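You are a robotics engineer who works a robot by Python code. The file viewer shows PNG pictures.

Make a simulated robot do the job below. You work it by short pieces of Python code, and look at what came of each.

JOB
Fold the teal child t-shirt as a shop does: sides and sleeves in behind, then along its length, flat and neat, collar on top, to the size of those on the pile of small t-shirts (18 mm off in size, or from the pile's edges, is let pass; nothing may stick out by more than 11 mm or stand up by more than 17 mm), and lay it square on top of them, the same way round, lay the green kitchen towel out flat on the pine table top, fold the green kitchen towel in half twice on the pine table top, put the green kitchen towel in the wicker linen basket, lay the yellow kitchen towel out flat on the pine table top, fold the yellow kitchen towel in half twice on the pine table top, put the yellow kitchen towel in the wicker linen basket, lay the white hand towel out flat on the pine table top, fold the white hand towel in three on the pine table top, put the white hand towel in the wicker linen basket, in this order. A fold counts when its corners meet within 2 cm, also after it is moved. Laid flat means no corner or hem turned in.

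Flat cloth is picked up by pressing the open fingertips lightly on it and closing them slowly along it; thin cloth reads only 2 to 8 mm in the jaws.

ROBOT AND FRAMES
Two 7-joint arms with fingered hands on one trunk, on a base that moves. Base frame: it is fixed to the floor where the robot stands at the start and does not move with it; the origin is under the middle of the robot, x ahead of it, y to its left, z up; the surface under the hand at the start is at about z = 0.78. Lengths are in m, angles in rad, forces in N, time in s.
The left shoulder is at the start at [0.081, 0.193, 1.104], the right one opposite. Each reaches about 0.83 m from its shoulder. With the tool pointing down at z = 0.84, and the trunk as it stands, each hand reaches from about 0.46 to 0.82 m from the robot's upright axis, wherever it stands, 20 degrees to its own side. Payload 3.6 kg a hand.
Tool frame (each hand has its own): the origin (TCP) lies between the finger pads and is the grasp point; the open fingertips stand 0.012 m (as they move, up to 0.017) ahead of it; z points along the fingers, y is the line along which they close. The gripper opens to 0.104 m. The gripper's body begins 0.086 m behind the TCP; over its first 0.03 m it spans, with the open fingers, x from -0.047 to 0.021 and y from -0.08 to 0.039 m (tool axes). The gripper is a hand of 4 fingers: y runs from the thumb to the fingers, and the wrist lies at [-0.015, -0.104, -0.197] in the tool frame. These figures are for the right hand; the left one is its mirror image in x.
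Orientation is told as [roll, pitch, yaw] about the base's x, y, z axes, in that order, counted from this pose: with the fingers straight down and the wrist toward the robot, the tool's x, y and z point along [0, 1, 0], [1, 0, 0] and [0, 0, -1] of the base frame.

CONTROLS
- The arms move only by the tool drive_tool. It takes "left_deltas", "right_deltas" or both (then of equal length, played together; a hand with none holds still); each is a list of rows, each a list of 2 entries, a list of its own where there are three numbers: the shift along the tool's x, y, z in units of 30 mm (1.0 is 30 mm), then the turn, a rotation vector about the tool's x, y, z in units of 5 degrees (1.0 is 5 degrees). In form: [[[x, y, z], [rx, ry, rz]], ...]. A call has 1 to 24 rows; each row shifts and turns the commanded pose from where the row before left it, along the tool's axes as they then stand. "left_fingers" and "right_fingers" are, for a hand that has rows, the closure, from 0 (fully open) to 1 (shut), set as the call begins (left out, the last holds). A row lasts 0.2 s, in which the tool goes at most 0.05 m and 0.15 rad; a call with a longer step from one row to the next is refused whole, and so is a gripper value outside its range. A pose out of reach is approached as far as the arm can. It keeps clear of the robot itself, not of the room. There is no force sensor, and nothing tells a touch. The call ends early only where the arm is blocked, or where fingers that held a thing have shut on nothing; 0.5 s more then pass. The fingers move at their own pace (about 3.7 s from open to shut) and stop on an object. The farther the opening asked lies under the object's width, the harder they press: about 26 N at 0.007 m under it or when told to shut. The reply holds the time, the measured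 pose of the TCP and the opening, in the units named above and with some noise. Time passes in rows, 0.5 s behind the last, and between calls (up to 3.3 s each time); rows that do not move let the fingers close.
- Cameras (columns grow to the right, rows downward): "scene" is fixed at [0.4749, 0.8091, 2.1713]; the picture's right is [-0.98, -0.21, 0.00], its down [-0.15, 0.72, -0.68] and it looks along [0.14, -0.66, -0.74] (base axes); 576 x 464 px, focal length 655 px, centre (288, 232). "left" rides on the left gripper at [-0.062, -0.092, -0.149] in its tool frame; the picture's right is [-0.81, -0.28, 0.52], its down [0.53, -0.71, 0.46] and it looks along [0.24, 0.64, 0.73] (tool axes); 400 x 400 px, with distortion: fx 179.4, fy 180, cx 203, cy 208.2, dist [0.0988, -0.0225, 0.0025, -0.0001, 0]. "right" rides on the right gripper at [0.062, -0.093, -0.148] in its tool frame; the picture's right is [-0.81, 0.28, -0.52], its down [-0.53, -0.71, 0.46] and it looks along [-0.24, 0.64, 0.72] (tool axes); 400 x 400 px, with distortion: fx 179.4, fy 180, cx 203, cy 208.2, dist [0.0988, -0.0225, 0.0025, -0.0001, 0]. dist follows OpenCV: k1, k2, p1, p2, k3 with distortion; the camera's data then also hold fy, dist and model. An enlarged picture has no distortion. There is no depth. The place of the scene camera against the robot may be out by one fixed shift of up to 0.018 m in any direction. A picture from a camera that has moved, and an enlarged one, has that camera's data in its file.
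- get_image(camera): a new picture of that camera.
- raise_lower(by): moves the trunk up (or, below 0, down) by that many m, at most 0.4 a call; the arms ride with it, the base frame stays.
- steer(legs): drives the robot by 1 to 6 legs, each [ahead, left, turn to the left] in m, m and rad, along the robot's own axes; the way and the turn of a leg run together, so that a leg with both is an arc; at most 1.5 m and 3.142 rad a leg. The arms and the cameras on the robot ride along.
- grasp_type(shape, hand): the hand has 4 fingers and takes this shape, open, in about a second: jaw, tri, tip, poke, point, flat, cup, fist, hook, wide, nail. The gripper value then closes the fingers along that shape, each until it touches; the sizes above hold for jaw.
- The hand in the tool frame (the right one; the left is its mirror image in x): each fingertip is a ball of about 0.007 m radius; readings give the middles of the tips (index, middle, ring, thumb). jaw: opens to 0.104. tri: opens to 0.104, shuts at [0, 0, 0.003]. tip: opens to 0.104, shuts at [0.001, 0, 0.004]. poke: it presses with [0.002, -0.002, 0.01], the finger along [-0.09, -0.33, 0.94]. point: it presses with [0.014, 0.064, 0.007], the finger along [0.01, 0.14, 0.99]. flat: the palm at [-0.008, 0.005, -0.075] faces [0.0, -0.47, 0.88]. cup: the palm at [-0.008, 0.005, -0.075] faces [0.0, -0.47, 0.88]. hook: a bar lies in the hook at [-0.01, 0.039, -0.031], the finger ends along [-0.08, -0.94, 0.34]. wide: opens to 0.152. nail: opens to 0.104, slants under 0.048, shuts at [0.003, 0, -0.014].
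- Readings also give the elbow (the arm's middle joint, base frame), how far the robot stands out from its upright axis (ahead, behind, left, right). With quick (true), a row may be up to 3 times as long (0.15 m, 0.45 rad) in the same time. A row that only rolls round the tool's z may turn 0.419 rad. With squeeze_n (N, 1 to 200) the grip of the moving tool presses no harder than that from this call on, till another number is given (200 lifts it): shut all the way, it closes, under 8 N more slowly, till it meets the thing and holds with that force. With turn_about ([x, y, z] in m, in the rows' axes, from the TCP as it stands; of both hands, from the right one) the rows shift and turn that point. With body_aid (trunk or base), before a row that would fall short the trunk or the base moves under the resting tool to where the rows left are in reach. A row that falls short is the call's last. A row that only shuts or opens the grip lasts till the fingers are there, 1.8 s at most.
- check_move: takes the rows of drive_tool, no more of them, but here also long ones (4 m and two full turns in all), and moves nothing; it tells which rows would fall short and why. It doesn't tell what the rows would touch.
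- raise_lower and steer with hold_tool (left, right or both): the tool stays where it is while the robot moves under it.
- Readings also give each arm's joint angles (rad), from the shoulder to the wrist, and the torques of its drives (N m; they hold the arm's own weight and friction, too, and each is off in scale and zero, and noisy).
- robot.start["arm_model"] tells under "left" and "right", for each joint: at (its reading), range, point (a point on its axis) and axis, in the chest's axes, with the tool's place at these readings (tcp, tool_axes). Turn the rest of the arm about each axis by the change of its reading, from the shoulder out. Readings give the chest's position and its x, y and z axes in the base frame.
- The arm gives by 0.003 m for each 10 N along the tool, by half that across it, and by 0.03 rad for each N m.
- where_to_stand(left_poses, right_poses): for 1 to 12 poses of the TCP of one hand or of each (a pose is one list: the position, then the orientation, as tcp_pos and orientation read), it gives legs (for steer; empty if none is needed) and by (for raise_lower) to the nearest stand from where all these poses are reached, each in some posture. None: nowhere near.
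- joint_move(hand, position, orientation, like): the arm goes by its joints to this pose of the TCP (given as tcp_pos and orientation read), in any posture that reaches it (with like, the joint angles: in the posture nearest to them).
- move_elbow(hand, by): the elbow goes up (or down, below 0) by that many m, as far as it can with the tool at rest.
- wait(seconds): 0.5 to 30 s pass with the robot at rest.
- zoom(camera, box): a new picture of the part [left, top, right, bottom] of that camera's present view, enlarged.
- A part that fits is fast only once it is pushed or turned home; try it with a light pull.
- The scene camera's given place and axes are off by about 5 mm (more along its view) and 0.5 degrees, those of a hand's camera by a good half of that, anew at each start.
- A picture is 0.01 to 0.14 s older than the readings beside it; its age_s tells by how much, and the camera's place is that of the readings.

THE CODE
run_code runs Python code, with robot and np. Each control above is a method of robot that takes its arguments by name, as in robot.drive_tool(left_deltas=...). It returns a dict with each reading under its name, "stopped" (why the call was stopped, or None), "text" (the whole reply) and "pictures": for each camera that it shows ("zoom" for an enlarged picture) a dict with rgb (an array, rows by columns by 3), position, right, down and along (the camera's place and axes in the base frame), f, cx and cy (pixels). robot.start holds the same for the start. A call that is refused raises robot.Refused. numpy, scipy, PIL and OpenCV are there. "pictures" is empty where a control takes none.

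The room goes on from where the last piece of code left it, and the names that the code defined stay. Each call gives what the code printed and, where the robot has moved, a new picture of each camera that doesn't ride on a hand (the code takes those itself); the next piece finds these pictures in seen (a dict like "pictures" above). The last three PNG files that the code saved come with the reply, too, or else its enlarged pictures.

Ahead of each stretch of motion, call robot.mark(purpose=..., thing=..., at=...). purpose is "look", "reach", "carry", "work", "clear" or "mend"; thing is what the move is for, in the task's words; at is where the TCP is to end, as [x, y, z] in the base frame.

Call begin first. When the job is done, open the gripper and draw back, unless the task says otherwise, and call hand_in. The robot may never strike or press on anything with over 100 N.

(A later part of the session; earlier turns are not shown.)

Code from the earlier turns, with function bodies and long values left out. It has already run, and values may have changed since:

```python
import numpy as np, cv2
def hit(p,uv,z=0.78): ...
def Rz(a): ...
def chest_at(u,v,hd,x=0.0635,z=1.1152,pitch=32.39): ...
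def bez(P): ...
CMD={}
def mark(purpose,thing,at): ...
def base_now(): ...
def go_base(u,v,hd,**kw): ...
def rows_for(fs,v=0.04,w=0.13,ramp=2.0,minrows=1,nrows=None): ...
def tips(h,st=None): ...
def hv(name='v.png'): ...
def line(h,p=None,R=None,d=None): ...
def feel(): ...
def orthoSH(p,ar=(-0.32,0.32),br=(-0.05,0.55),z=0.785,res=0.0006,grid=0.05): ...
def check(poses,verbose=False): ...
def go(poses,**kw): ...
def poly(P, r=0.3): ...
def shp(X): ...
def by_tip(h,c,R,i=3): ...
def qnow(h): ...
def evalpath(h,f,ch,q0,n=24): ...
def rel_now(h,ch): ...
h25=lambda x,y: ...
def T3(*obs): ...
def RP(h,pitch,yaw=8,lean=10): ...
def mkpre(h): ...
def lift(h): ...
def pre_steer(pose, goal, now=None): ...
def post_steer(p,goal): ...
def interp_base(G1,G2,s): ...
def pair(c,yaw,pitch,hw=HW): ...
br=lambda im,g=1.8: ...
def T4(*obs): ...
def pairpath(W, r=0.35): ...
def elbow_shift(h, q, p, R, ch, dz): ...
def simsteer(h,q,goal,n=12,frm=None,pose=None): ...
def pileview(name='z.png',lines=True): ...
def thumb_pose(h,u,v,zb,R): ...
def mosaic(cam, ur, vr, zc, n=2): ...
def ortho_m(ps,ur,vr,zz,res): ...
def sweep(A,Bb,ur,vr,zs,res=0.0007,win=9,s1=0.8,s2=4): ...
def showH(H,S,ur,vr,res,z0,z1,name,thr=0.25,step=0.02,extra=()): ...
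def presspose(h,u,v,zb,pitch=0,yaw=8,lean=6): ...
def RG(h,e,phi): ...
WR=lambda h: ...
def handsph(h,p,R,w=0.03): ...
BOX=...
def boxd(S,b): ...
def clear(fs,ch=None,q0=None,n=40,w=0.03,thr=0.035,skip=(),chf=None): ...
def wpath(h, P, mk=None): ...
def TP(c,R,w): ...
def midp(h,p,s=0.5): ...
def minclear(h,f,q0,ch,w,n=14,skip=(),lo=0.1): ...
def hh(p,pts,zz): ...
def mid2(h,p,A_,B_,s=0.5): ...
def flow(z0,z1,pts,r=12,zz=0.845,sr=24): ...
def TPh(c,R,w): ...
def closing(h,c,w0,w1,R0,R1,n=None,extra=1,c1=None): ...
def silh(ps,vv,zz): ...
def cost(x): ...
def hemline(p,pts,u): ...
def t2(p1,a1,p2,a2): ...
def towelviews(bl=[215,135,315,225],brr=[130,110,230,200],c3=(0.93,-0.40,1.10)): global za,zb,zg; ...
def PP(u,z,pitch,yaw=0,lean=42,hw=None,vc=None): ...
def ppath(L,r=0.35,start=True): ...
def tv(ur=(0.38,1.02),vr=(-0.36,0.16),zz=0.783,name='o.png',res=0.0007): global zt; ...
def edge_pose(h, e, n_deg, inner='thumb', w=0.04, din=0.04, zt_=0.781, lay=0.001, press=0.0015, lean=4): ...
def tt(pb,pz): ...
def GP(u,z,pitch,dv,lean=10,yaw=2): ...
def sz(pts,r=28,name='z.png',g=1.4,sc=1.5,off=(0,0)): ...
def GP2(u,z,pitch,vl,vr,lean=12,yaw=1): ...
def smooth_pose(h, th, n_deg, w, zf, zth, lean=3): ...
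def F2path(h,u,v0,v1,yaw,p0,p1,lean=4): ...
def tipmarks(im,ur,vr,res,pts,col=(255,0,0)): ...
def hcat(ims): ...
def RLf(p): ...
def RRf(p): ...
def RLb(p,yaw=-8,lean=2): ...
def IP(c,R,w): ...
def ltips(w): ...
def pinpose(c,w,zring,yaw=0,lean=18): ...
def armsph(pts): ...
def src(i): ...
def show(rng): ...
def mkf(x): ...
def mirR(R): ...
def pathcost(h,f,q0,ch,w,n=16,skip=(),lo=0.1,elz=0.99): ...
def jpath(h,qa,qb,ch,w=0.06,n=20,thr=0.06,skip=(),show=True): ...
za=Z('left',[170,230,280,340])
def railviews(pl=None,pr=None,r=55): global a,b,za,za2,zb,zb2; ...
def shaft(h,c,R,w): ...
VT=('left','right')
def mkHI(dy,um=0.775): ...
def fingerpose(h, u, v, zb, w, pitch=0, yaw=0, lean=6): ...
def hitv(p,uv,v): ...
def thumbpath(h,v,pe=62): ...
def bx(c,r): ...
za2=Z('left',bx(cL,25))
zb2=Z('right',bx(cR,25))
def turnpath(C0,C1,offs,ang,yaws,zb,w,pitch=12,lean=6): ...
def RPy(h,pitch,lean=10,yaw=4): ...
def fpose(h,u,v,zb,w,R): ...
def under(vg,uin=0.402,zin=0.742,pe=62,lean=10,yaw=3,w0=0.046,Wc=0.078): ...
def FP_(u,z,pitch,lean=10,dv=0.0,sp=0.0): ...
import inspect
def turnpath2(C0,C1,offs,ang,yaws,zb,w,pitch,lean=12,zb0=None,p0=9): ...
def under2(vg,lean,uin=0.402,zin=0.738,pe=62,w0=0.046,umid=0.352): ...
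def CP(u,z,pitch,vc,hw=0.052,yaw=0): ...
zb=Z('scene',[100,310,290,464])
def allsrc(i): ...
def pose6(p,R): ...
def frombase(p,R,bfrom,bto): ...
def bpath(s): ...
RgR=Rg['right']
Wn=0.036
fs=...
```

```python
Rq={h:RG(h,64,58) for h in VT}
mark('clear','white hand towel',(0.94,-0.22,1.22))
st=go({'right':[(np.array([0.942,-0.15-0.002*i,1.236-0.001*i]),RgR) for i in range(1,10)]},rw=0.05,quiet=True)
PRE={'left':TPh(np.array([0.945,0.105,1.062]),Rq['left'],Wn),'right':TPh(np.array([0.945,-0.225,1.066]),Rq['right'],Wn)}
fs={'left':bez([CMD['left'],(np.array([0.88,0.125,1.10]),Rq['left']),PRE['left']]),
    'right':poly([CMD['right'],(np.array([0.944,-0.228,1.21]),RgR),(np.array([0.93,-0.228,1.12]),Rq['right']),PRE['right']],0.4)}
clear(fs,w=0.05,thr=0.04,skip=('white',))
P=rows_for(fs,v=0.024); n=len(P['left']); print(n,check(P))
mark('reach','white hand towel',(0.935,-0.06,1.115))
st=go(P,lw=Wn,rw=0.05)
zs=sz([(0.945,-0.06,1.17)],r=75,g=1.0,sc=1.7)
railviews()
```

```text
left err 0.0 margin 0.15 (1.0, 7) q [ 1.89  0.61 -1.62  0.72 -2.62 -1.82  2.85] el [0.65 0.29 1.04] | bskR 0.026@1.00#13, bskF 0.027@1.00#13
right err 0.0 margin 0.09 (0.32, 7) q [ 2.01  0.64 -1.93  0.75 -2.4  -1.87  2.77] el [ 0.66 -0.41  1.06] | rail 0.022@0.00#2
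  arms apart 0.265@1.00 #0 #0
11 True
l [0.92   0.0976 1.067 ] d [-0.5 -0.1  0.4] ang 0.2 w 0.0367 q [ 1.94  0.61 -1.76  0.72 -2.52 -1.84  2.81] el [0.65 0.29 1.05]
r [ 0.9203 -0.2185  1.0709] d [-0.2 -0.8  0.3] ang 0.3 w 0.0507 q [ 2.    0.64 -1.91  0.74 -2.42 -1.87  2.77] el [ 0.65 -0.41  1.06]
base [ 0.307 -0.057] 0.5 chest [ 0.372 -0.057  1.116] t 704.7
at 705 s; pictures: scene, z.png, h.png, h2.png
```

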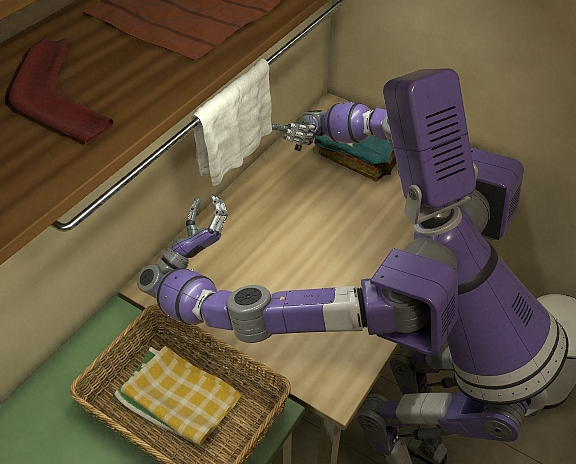

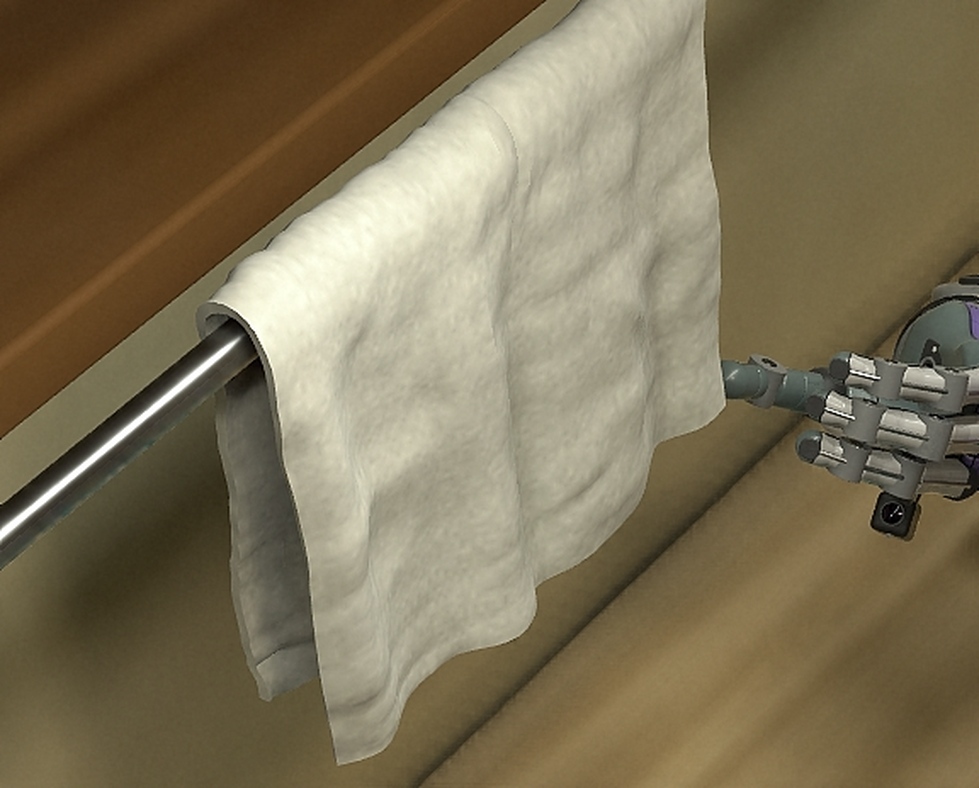

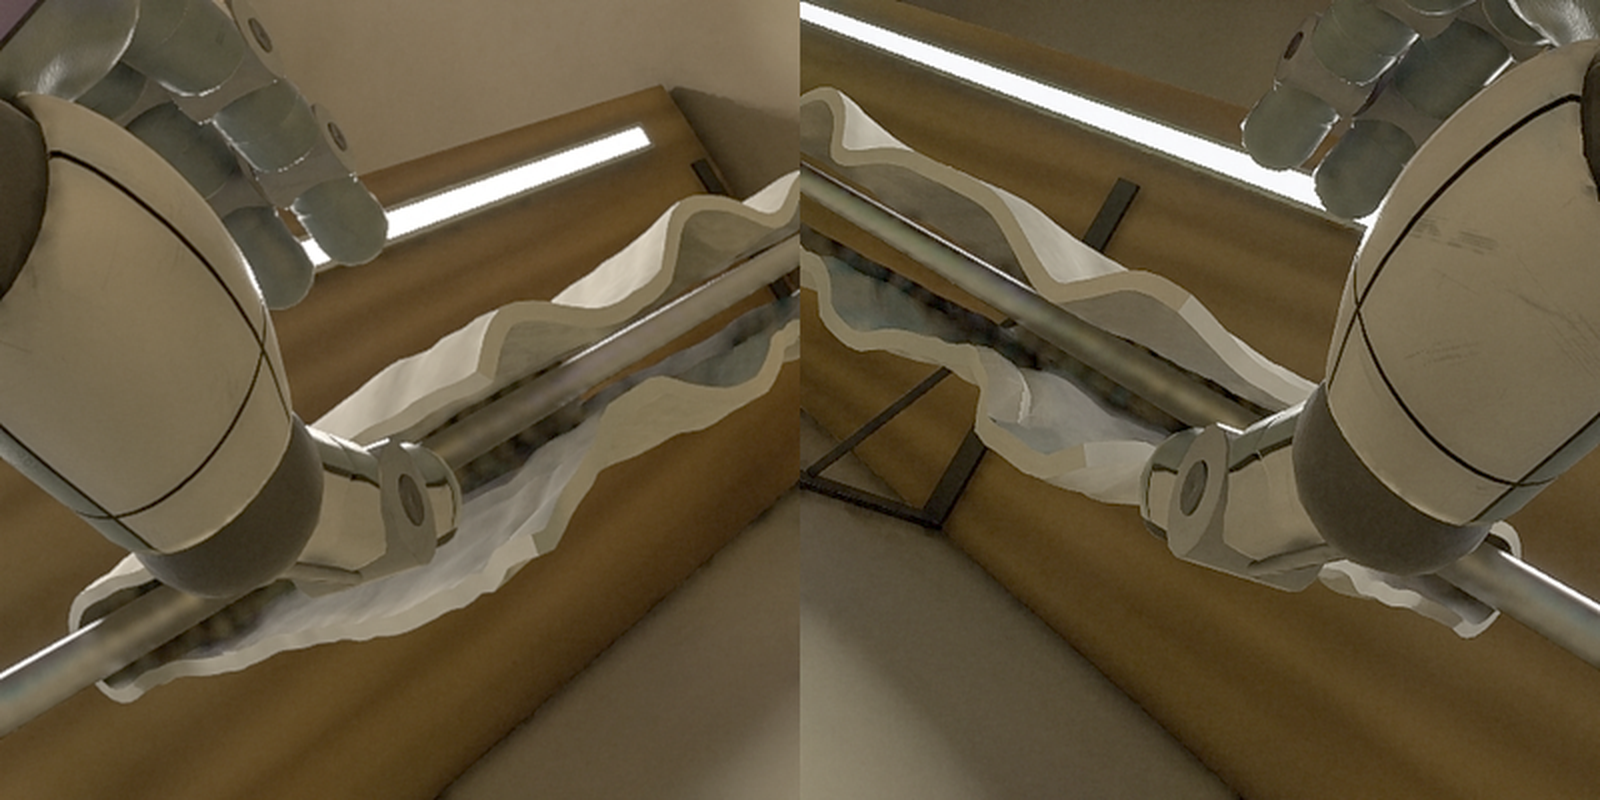

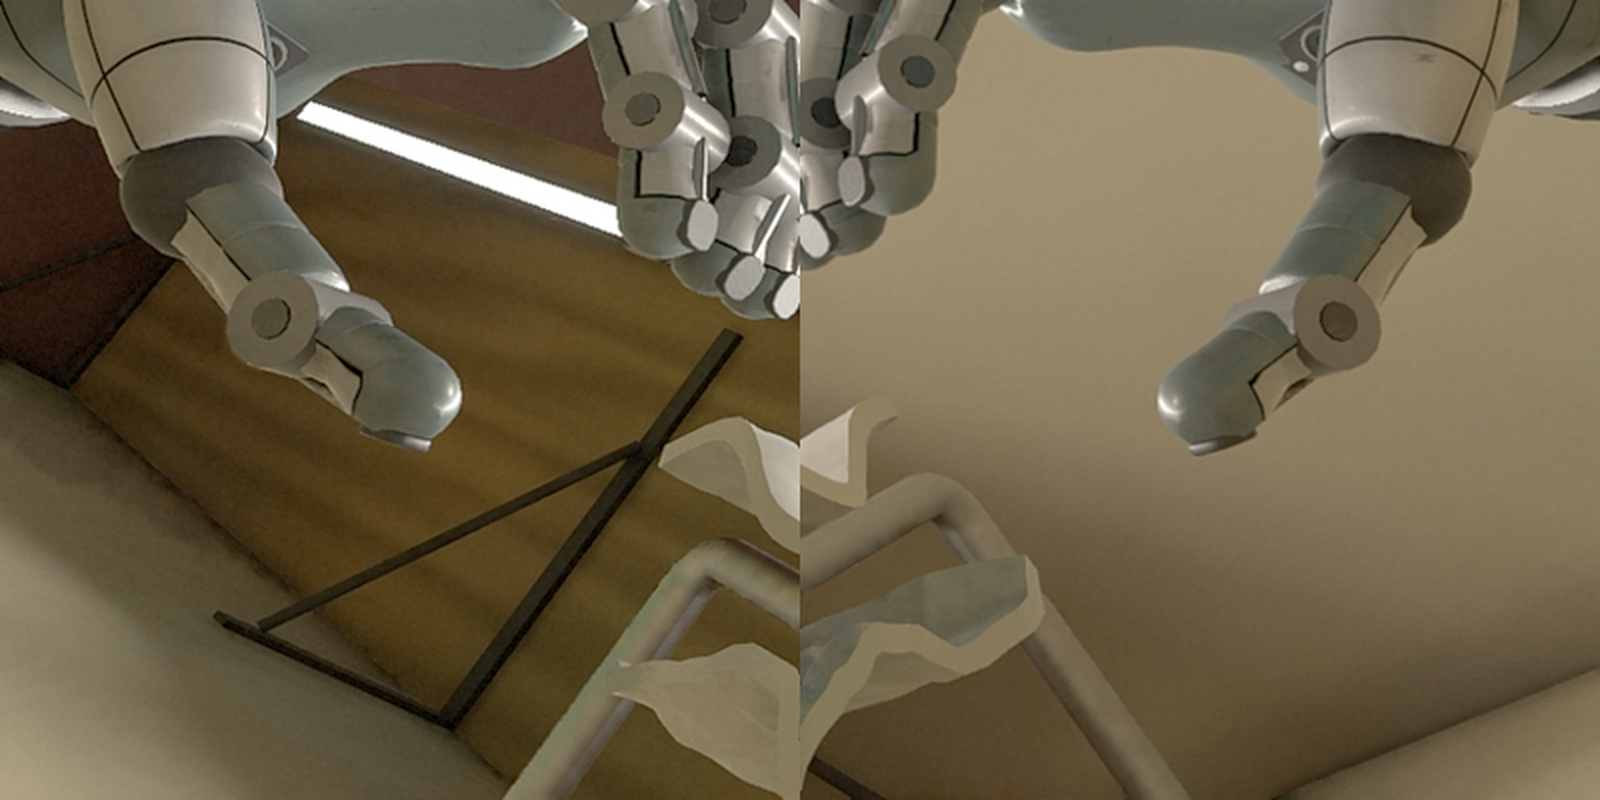

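```python
h2=lambda x,y:(x/2,y/2)
print('FL',T4((za,h2(485,373)),(zb2,h2(662,462)),(zs[0],(337/1.7,764/1.7))))
print('BL',T4((za,h2(543,550)),(zb2,h2(615,692)),(zs[0],(266/1.7,700/1.7))))
print('FR',T4((zb,h2(387,308)),(za2,h2(93,408)),(zs[0],(724/1.7,405/1.7))))
print('BR',T4((zb,h2(285,455)),(za2,h2(233,568))))
print('front hem L',hit(za,np.array([[485,373],[492,335],[520,310],[600,315],[660,285],[685,210]])/2,1.088).round(3)[:,:2].tolist())
print('back hem L',hit(za,np.array([[543,550],[595,460],[610,410],[660,385],[740,395]])/2,1.095).round(3)[:,:2].tolist())
print('front hem R',hit(zb,np.array([[387,308],[345,280],[255,293],[180,195]])/2,1.09).round(3)[:,:2].tolist())
print('back hem R',hit(zb,np.array([[285,455],[235,468],[185,425],[180,365],[60,340]])/2,1.095).round(3)[:,:2].tolist())
for h in VT: print(tips(h).round(4))
```

```text
FL (array([0.9331, 0.0586, 1.0837]), [[-1.6, 3.2], [-3.6, 0.5], [3.0, 0.0]])
BL (array([0.9675, 0.0556, 1.0973]), [[-2.3, 1.8], [-5.6, -0.7], [2.3, -1.6]])
FR (array([ 0.9264, -0.1841,  1.092 ]), [[-1.3, 2.5], [-1.5, -0.7], [0.9, 0.6]])
BR (array([ 0.959, -0.183,  1.088]), [[-1.9, 2.9], [-2.7, -2.9]])
front hem L [[0.932, 0.053], [0.926, 0.046], [0.924, 0.035], [0.932, 0.013], [0.933, -0.012], [0.919, -0.039]]
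back hem L [[0.967, 0.056], [0.959, 0.03], [0.951, 0.018], [0.953, -0.001], [0.965, -0.026]]
front hem R [[0.926, -0.186], [0.924, -0.172], [0.935, -0.152], [0.924, -0.112]]
back hem R [[0.959, -0.177], [0.966, -0.167], [0.965, -0.148], [0.956, -0.137], [0.966, -0.096]]
[[0.8991 0.0823 1.0693]
 [0.8994 0.0919 1.0831]
 [0.898  0.1024 1.0968]
 [0.9447 0.1053 1.0625]]
[[ 0.8918 -0.2     1.0747]
 [ 0.8929 -0.2093  1.089 ]
 [ 0.8896 -0.222   1.1027]
 [ 0.9515 -0.2282  1.0651]]
at 705 s; pictures: none, as the robot has not moved
```

```python
cG={'left':np.array([0.9445,0.0365,1.108]),'right':np.array([0.947,-0.162,1.116])}
fs={'left':bez([CMD['left'],TPh(np.array([0.9465,0.075,1.078]),Rq['left'],Wn),TPh(cG['left'],Rq['left'],Wn)]),
    'right':bez([CMD['right'],TPh(np.array([0.944,-0.20,1.085]),Rq['right'],Wn),TPh(cG['right'],Rq['right'],Wn)])}
clear(fs,w=Wn,thr=0.04,skip=('white',))
st=go(rows_for(fs,v=0.016),lw=Wn,rw=Wn)
railviews()
zs=sz([(0.93,0.045,1.10),(0.93,-0.17,1.11)],r=26,g=1.0,sc=1.3)
```

```text
left err 0.0 margin 0.16 (0.0, 6) q [ 2.04  0.62 -1.75  0.98 -2.52 -1.59  2.75] el [0.65 0.29 1.07] | bskR 0.026@0.00#13, bskF 0.027@0.00#13
right err 0.0 margin 0.14 (0.0, 6) q [ 2.12  0.65 -1.9   0.98 -2.41 -1.64  2.73] el [ 0.66 -0.41  1.09] | 
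  arms apart 0.139@1.00 #0 #0
l [0.9192 0.0289 1.1126] d [-0.8 -0.2  0. ] ang 0.2 w 0.0367 q [ 2.07  0.61 -1.83  0.98 -2.46 -1.61  2.72] el [0.66 0.29 1.08]
r [ 0.9218 -0.1554  1.1213] d [-0.7 -0.7  0.7] ang 0.4 w 0.0351 q [ 2.12  0.65 -1.9   0.98 -2.41 -1.64  2.72] el [ 0.66 -0.41  1.09]
base [ 0.307 -0.056] 0.5 chest [ 0.371 -0.058  1.117] t 706.6
at 707 s; pictures: scene, h.png, h2.png, z.png
```

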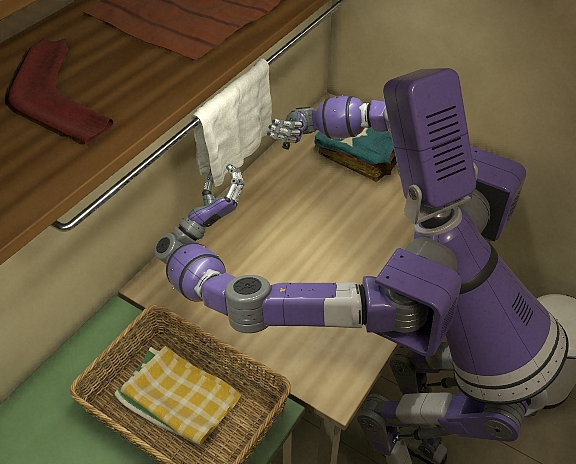

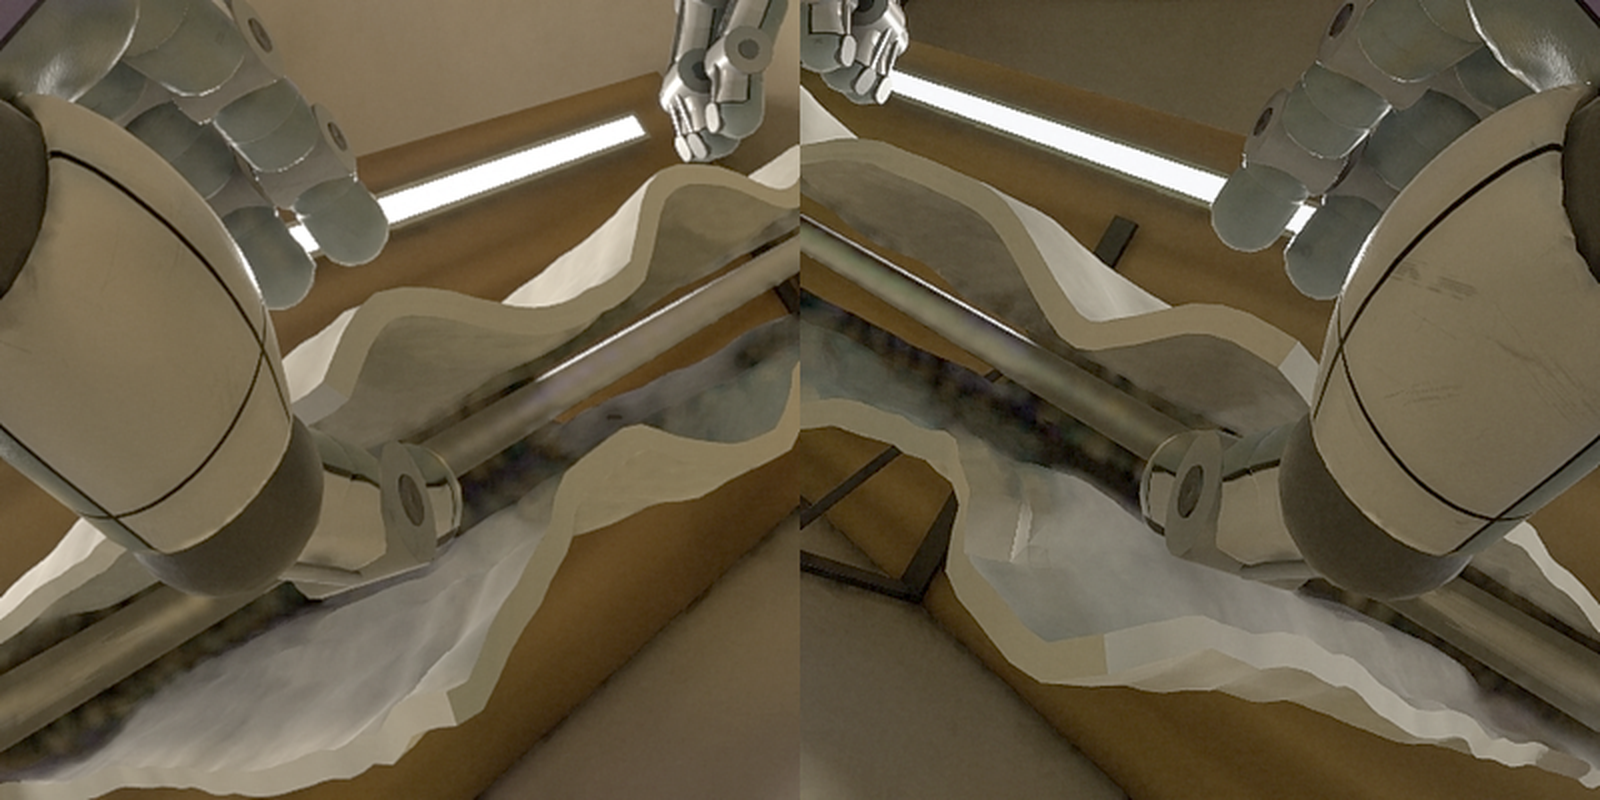

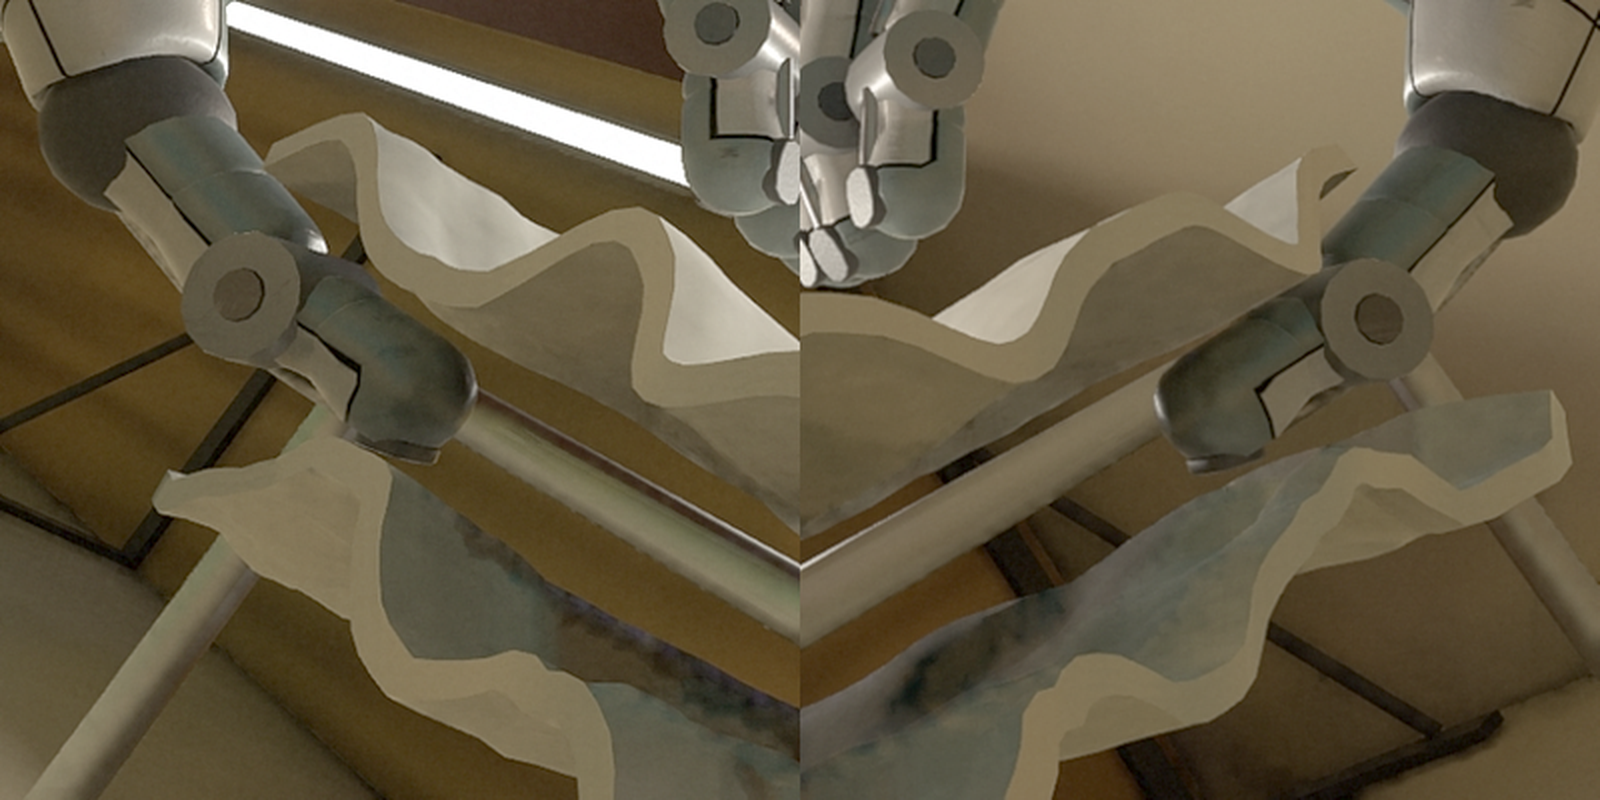

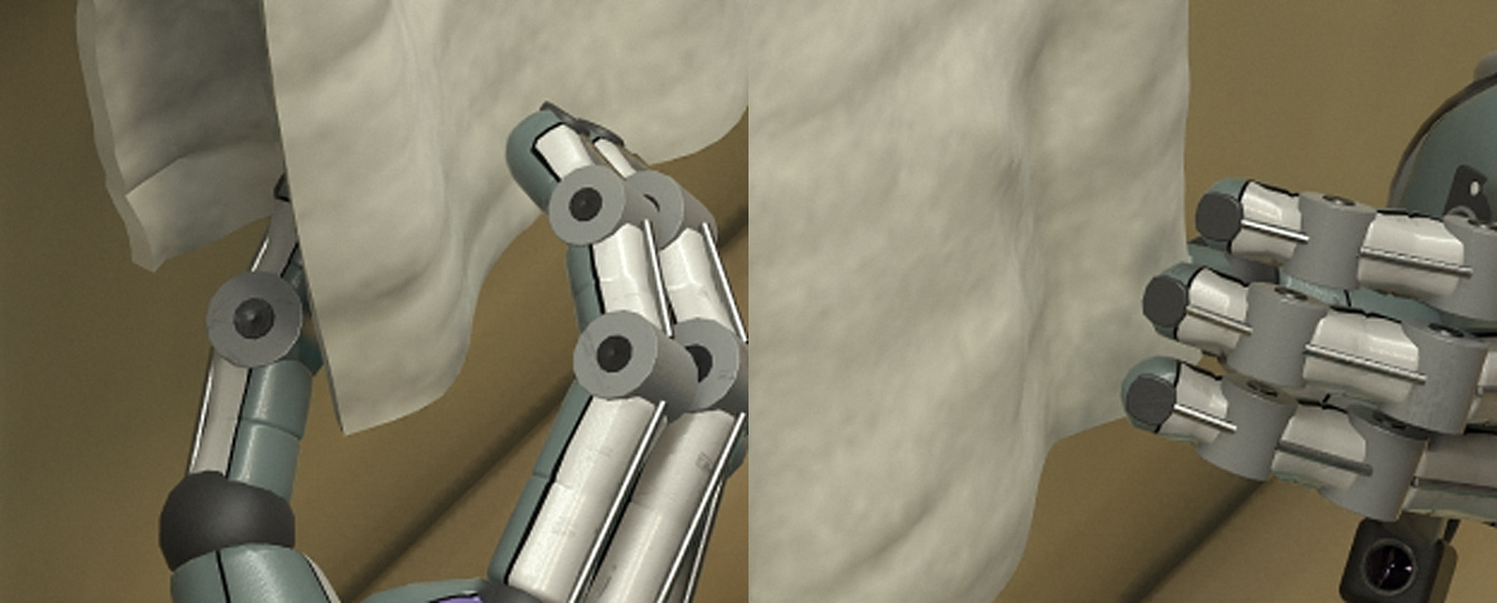

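```python
P={h:closing(h,cG[h],Wn,0.0,Rq[h],Rq[h],n=7,extra=2,c1=cG[h]+[-0.014,0,0.001]) for h in VT}
st=go(P,lw=0.0,rw=0.0); feel()
railviews(r=45)
zs=sz([(0.93,0.045,1.10),(0.93,-0.17,1.11)],r=26,g=1.0,sc=1.3)
```

```text
l [0.9219 0.0361 1.11  ] d [-0.3  0.2  0.6] ang 0.2 w 0.0 q [ 2.06  0.61 -1.83  0.95 -2.46 -1.64  2.74] el [0.66 0.29 1.08]
r [ 0.9244 -0.1618  1.1184] d [-0.3 -0.4  1. ] ang 0.3 w 0.0 q [ 2.11  0.64 -1.9   0.95 -2.42 -1.67  2.74] el [ 0.66 -0.41  1.09]
base [ 0.307 -0.057] 0.5 chest [ 0.371 -0.058  1.117] t 708.9
l tips [[-6.0, 5.1, 4.9], [10.8, 3.7, 3.7], [27.4, -1.0, 0.2], [-0.5, -7.5, 3.7]] tq [17.84, 0.59, 5.02, -0.33, 1.06, -0.21, 0.07] tipz [1.1015 1.1148 1.1261 1.1026]
r tips [[7.4, 4.2, 5.2], [-13.2, 2.2, 4.3], [-28.0, 0.2, 0.0], [-1.1, -8.4, 4.2]] tq [14.46, 0.1, 4.31, -0.33, 0.85, -0.26, 0.1] tipz [1.1086 1.1252 1.1352 1.1124]
at 709 s; pictures: scene, h.png, h2.png, z.png
```

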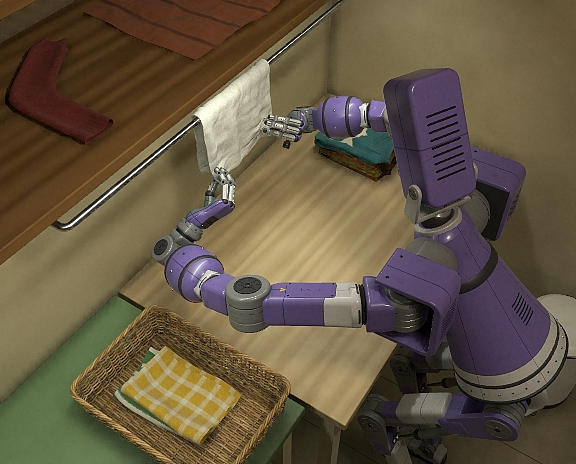

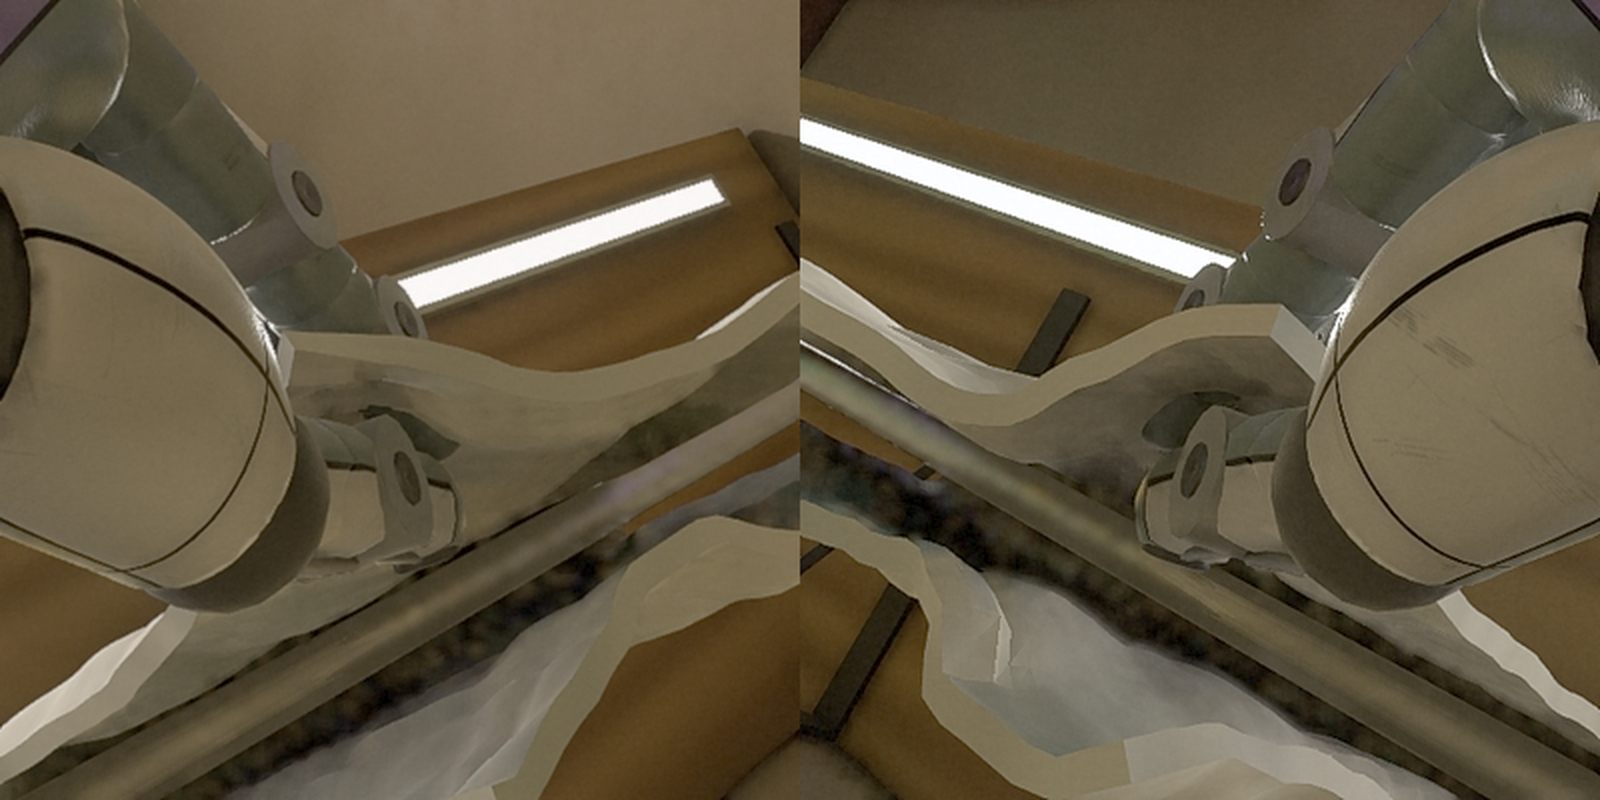

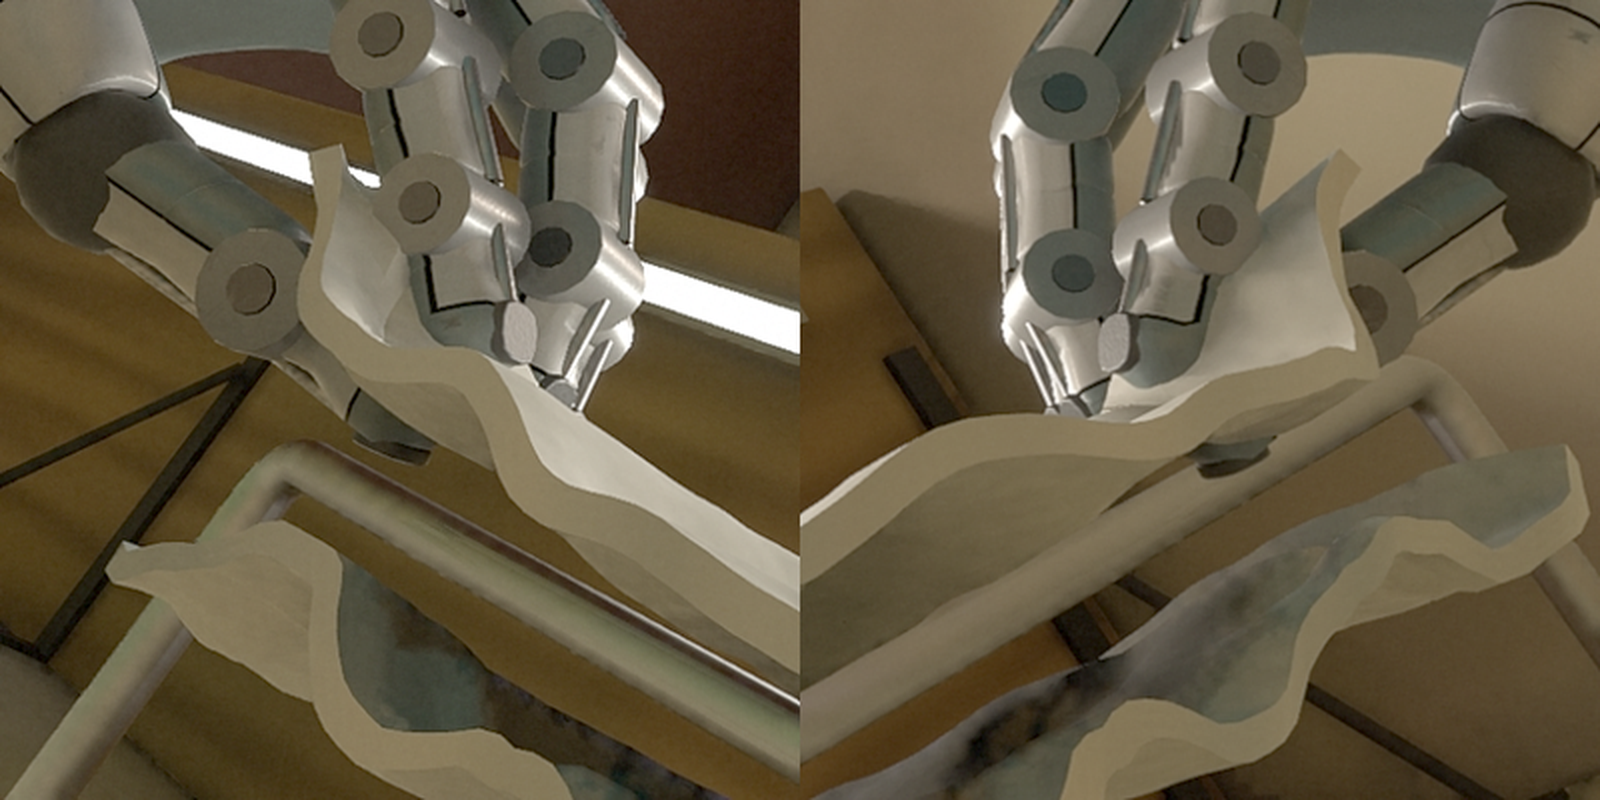

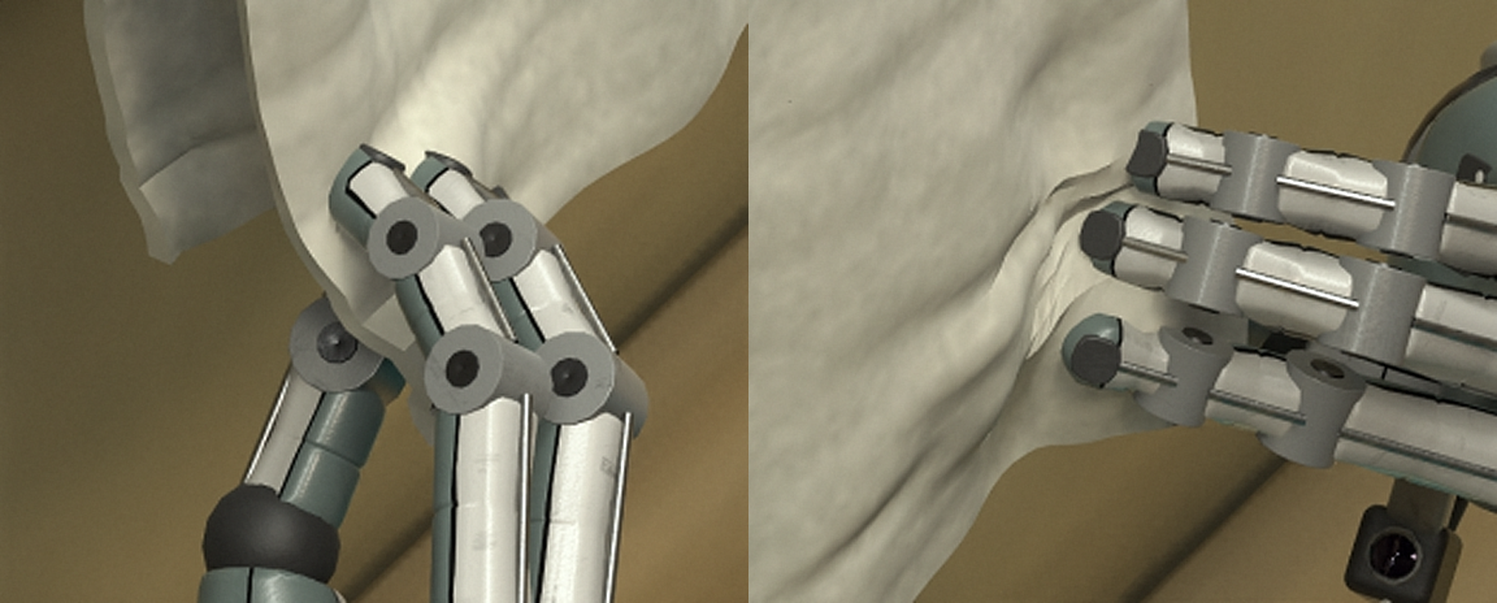

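```python
bA=np.array([0.16,-0.06,0.]); chA=chest_at(*bA); d=np.r_[bA[:2]-base_now()[:2],0]
S0={h:(CMD[h][0]+d,CMD[h][1]) for h in VT}
vc=-0.065
HI={h:(np.array([0.70,vc+s_*0.099,1.27]),RP(h,45,10,35)) for h,s_ in(('left',1),('right',-1))}
def mkHI(dy,um=0.775):
    return {h:bez([S0[h],(np.array([um,(S0[h][0][1]+HI[h][0][1])/2,1.22]),Rz(s_*dy)@bez([S0[h],HI[h]])(0.5)[1]),HI[h]]) for h,s_ in(('left',1),('right',-1))}
BOX.pop('white',None)
for dy in (30,42,50):
    print(dy); fs=mkHI(dy); q=clear(fs,ch=chA,w=0,thr=0.05)
    print('min q6',[round(min(-o[0][5] for o in evalpath(h,fs[h],chA,qnow(h),30)[4]),2) for h in VT])
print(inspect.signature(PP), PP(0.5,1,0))
```

```text
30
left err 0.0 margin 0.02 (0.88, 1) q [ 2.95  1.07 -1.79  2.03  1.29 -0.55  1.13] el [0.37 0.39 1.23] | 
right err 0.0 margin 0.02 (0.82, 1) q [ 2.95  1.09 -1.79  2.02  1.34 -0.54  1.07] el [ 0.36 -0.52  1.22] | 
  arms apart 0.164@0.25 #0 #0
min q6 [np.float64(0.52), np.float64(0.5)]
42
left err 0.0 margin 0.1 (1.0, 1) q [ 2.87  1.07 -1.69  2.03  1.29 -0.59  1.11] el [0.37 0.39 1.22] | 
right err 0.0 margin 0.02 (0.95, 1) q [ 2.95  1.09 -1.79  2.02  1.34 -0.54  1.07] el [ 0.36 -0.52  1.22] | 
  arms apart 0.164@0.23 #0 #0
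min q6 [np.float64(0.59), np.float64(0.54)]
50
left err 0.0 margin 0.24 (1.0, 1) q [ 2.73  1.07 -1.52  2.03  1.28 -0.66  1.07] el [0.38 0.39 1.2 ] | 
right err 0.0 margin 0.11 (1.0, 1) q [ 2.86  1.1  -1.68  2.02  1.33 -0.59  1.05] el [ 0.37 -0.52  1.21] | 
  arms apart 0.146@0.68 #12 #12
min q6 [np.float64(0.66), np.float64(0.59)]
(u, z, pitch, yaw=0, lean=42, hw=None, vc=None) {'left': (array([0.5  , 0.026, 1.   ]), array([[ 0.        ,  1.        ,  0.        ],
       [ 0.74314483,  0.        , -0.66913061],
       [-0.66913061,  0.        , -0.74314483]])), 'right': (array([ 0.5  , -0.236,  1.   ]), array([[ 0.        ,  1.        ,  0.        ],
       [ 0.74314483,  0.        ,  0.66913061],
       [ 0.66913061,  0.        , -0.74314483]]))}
at 709 s; pictures: none, as the robot has not moved
```

```python
HI={h:(np.array([0.71,vc+s_*0.099,1.24]),RP(h,45,10,38)) for h,s_ in(('left',1),('right',-1))}
def mkHI(dy,um=0.775,zm=1.195):
    return {h:bez([S0[h],(np.array([um,(S0[h][0][1]+HI[h][0][1])/2,zm]),Rz(s_*dy)@bez([S0[h],HI[h]])(0.5)[1]),HI[h]]) for h,s_ in(('left',1),('right',-1))}
fs=mkHI(46); q=clear(fs,ch=chA,w=0,thr=0.05)
mark('carry','white hand towel',(0.71,-0.065,1.24))
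st=go_base(*bA); print(st.get('stopped'))
S0={h:CMD[h] for h in VT}
fs=mkHI(46); q=clear(fs,w=0,thr=0.05)
P=rows_for(fs,v=0.03,w=0.135); print(len(P['left']),check(P))
```

```text
left err 0.0 margin 0.18 (1.0, 1) q [ 2.79  1.1  -1.72  2.04  1.22 -0.48  1.14] el [0.38 0.4  1.2 ] | 
right err 0.0 margin 0.02 (1.0, 1) q [ 2.94  1.11 -1.9   2.04  1.26 -0.41  1.13] el [ 0.36 -0.52  1.22] | 
  arms apart 0.164@0.23 #0 #0
l [0.78   0.0271 1.1095] d [0. 0. 0.] ang 0.0 w 0.0 q [ 2.06  0.61 -1.83  0.95 -2.46 -1.64  2.74] el [0.52 0.29 1.08]
r [ 0.7812 -0.1702  1.118 ] d [0. 0. 0.] ang 0.0 w 0.0 q [ 2.11  0.64 -1.9   0.95 -2.41 -1.66  2.74] el [ 0.51 -0.42  1.09]
base [ 0.166 -0.066] 0.4 chest [ 0.229 -0.062  1.117] t 711.2
None
left err 0.0 margin 0.19 (1.0, 1) q [ 2.78  1.12 -1.7   2.07  1.21 -0.49  1.14] el [0.38 0.4  1.2 ] | 
right err 0.0 margin 0.05 (1.0, 1) q [ 2.92  1.13 -1.86  2.06  1.24 -0.43  1.14] el [ 0.37 -0.52  1.21] | 
  arms apart 0.164@0.23 #0 #0
19 True
at 711 s; pictures: scene
```

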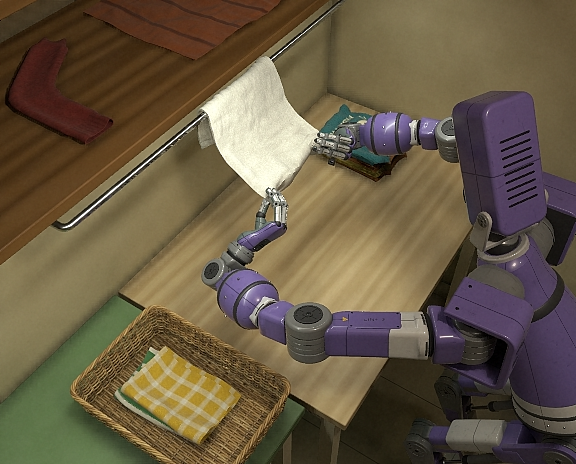

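```python
HI={h:(np.array([0.72,-0.07+s_*0.099,1.235]),RP(h,45,10,38)) for h,s_ in(('left',1),('right',-1))}
fs=mkHI(52); q=clear(fs,w=0,thr=0.05)
P=rows_for(fs,v=0.03,w=0.135); print(len(P['left']),check(P))
st=go(P); feel(); hv()
```

```text
left err 0.0 margin 0.26 (0.68, 4) q [ 2.65  1.09 -1.58  2.04  1.18 -0.52  1.13] el [0.39 0.4  1.19] | 
right err 0.0 margin 0.15 (1.0, 1) q [ 2.82  1.13 -1.78  2.04  1.26 -0.44  1.08] el [ 0.37 -0.52  1.2 ] | 
  arms apart 0.150@0.65 #12 #12
19 True
l [0.7202 0.0285 1.2346] d [ 0.2 -0.5 -0.4] ang 0.3 w 0.0 q [ 2.64  1.09 -1.57  2.04  1.19 -0.52  1.11] el [0.39 0.39 1.19]
r [ 0.7194 -0.169   1.2348] d [-0.6 -0.  -0.2] ang 0.3 w 0.0 q [ 2.63  1.14 -1.55  2.04  1.26 -0.52  1.03] el [ 0.38 -0.53  1.18]
base [ 0.165 -0.066] 0.4 chest [ 0.228 -0.062  1.117] t 716.1
l tips [[-6.0, 5.1, 4.9], [10.4, 3.2, 4.1], [27.4, -1.0, 0.2], [0.5, -6.3, 3.1]] tq [11.0, -4.05, 6.34, -2.12, -0.12, 0.71, 0.14] tipz [1.2301 1.2237 1.2175 1.2211]
r tips [[6.4, 2.9, 3.7], [-13.1, 1.6, 5.1], [-28.0, 0.2, 0.0], [-1.1, -7.9, 3.7]] tq [8.54, -3.0, 5.17, -1.42, -0.32, 0.86, 0.15] tipz [1.2297 1.2212 1.2184 1.2196]
at 716 s; pictures: scene, v.png
```

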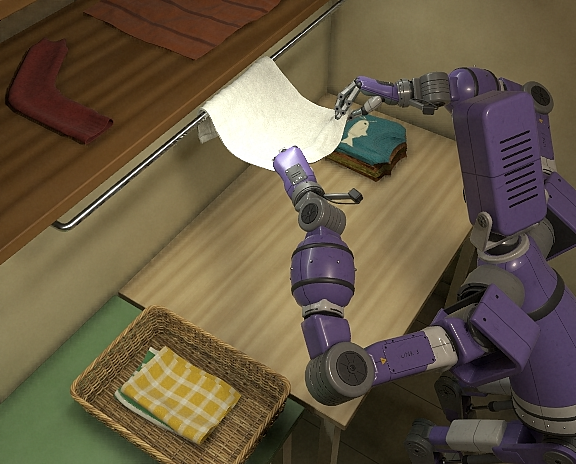

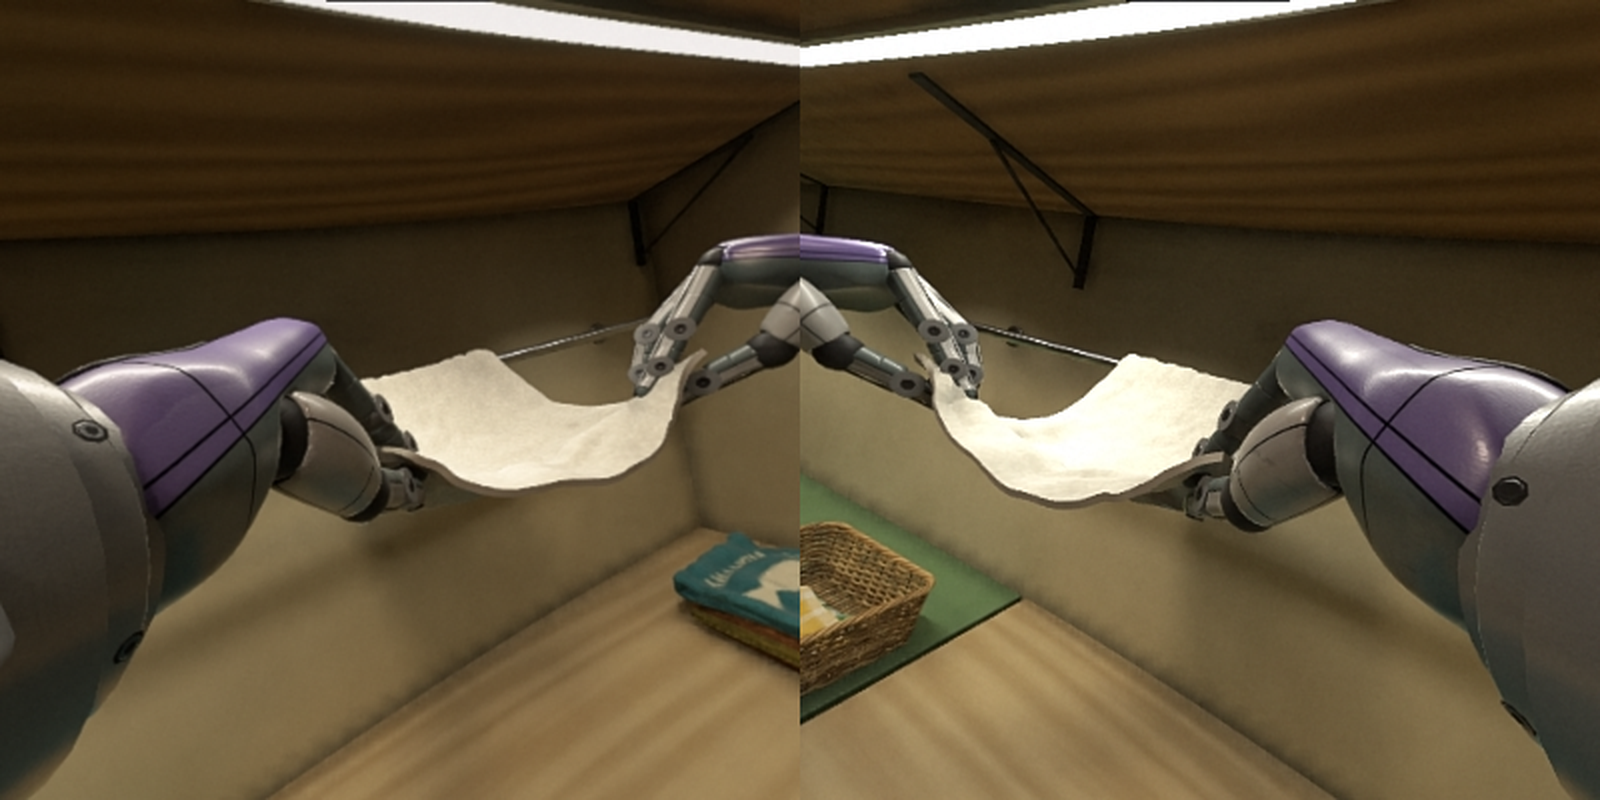

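```python
VC=-0.095; HWt=0.104
mark('carry','white hand towel',(0.455,VC,1.235))
st=go_base(-0.10,VC+0.004,0); print(st.get('stopped')); feel()
a,b=hv(); zs=sz([(0.46,VC,1.03)],r=105,g=1.0,sc=1.5)
```

```text
l [4.5300e-01 1.2000e-03 1.2344e+00] d [0. 0. 0.] ang 0.0 w 0.0 q [ 2.64  1.09 -1.57  2.04  1.19 -0.52  1.11] el [0.13 0.37 1.19]
r [ 0.4514 -0.1958  1.2343] d [0. 0. 0.] ang 0.0 w 0.0 q [ 2.63  1.14 -1.55  2.04  1.26 -0.52  1.03] el [ 0.11 -0.55  1.18]
base [-0.104 -0.085] -0.1 chest [-0.039 -0.087  1.117] t 718.9
None
l tips [[-6.0, 5.1, 4.9], [10.4, 3.2, 4.1], [27.4, -1.0, 0.2], [0.5, -6.3, 3.1]] tq [11.54, -3.42, 6.31, -2.07, -0.03, 0.79, 0.08] tipz [1.2299 1.2235 1.2173 1.2209]
r tips [[6.4, 2.9, 3.7], [-13.1, 1.6, 5.1], [-28.0, 0.2, 0.0], [-1.1, -7.9, 3.7]] tq [9.07, -3.12, 5.15, -1.63, -0.23, 0.87, 0.1] tipz [1.2292 1.2207 1.2179 1.2191]
at 722 s; pictures: scene, v.png, z.png
```

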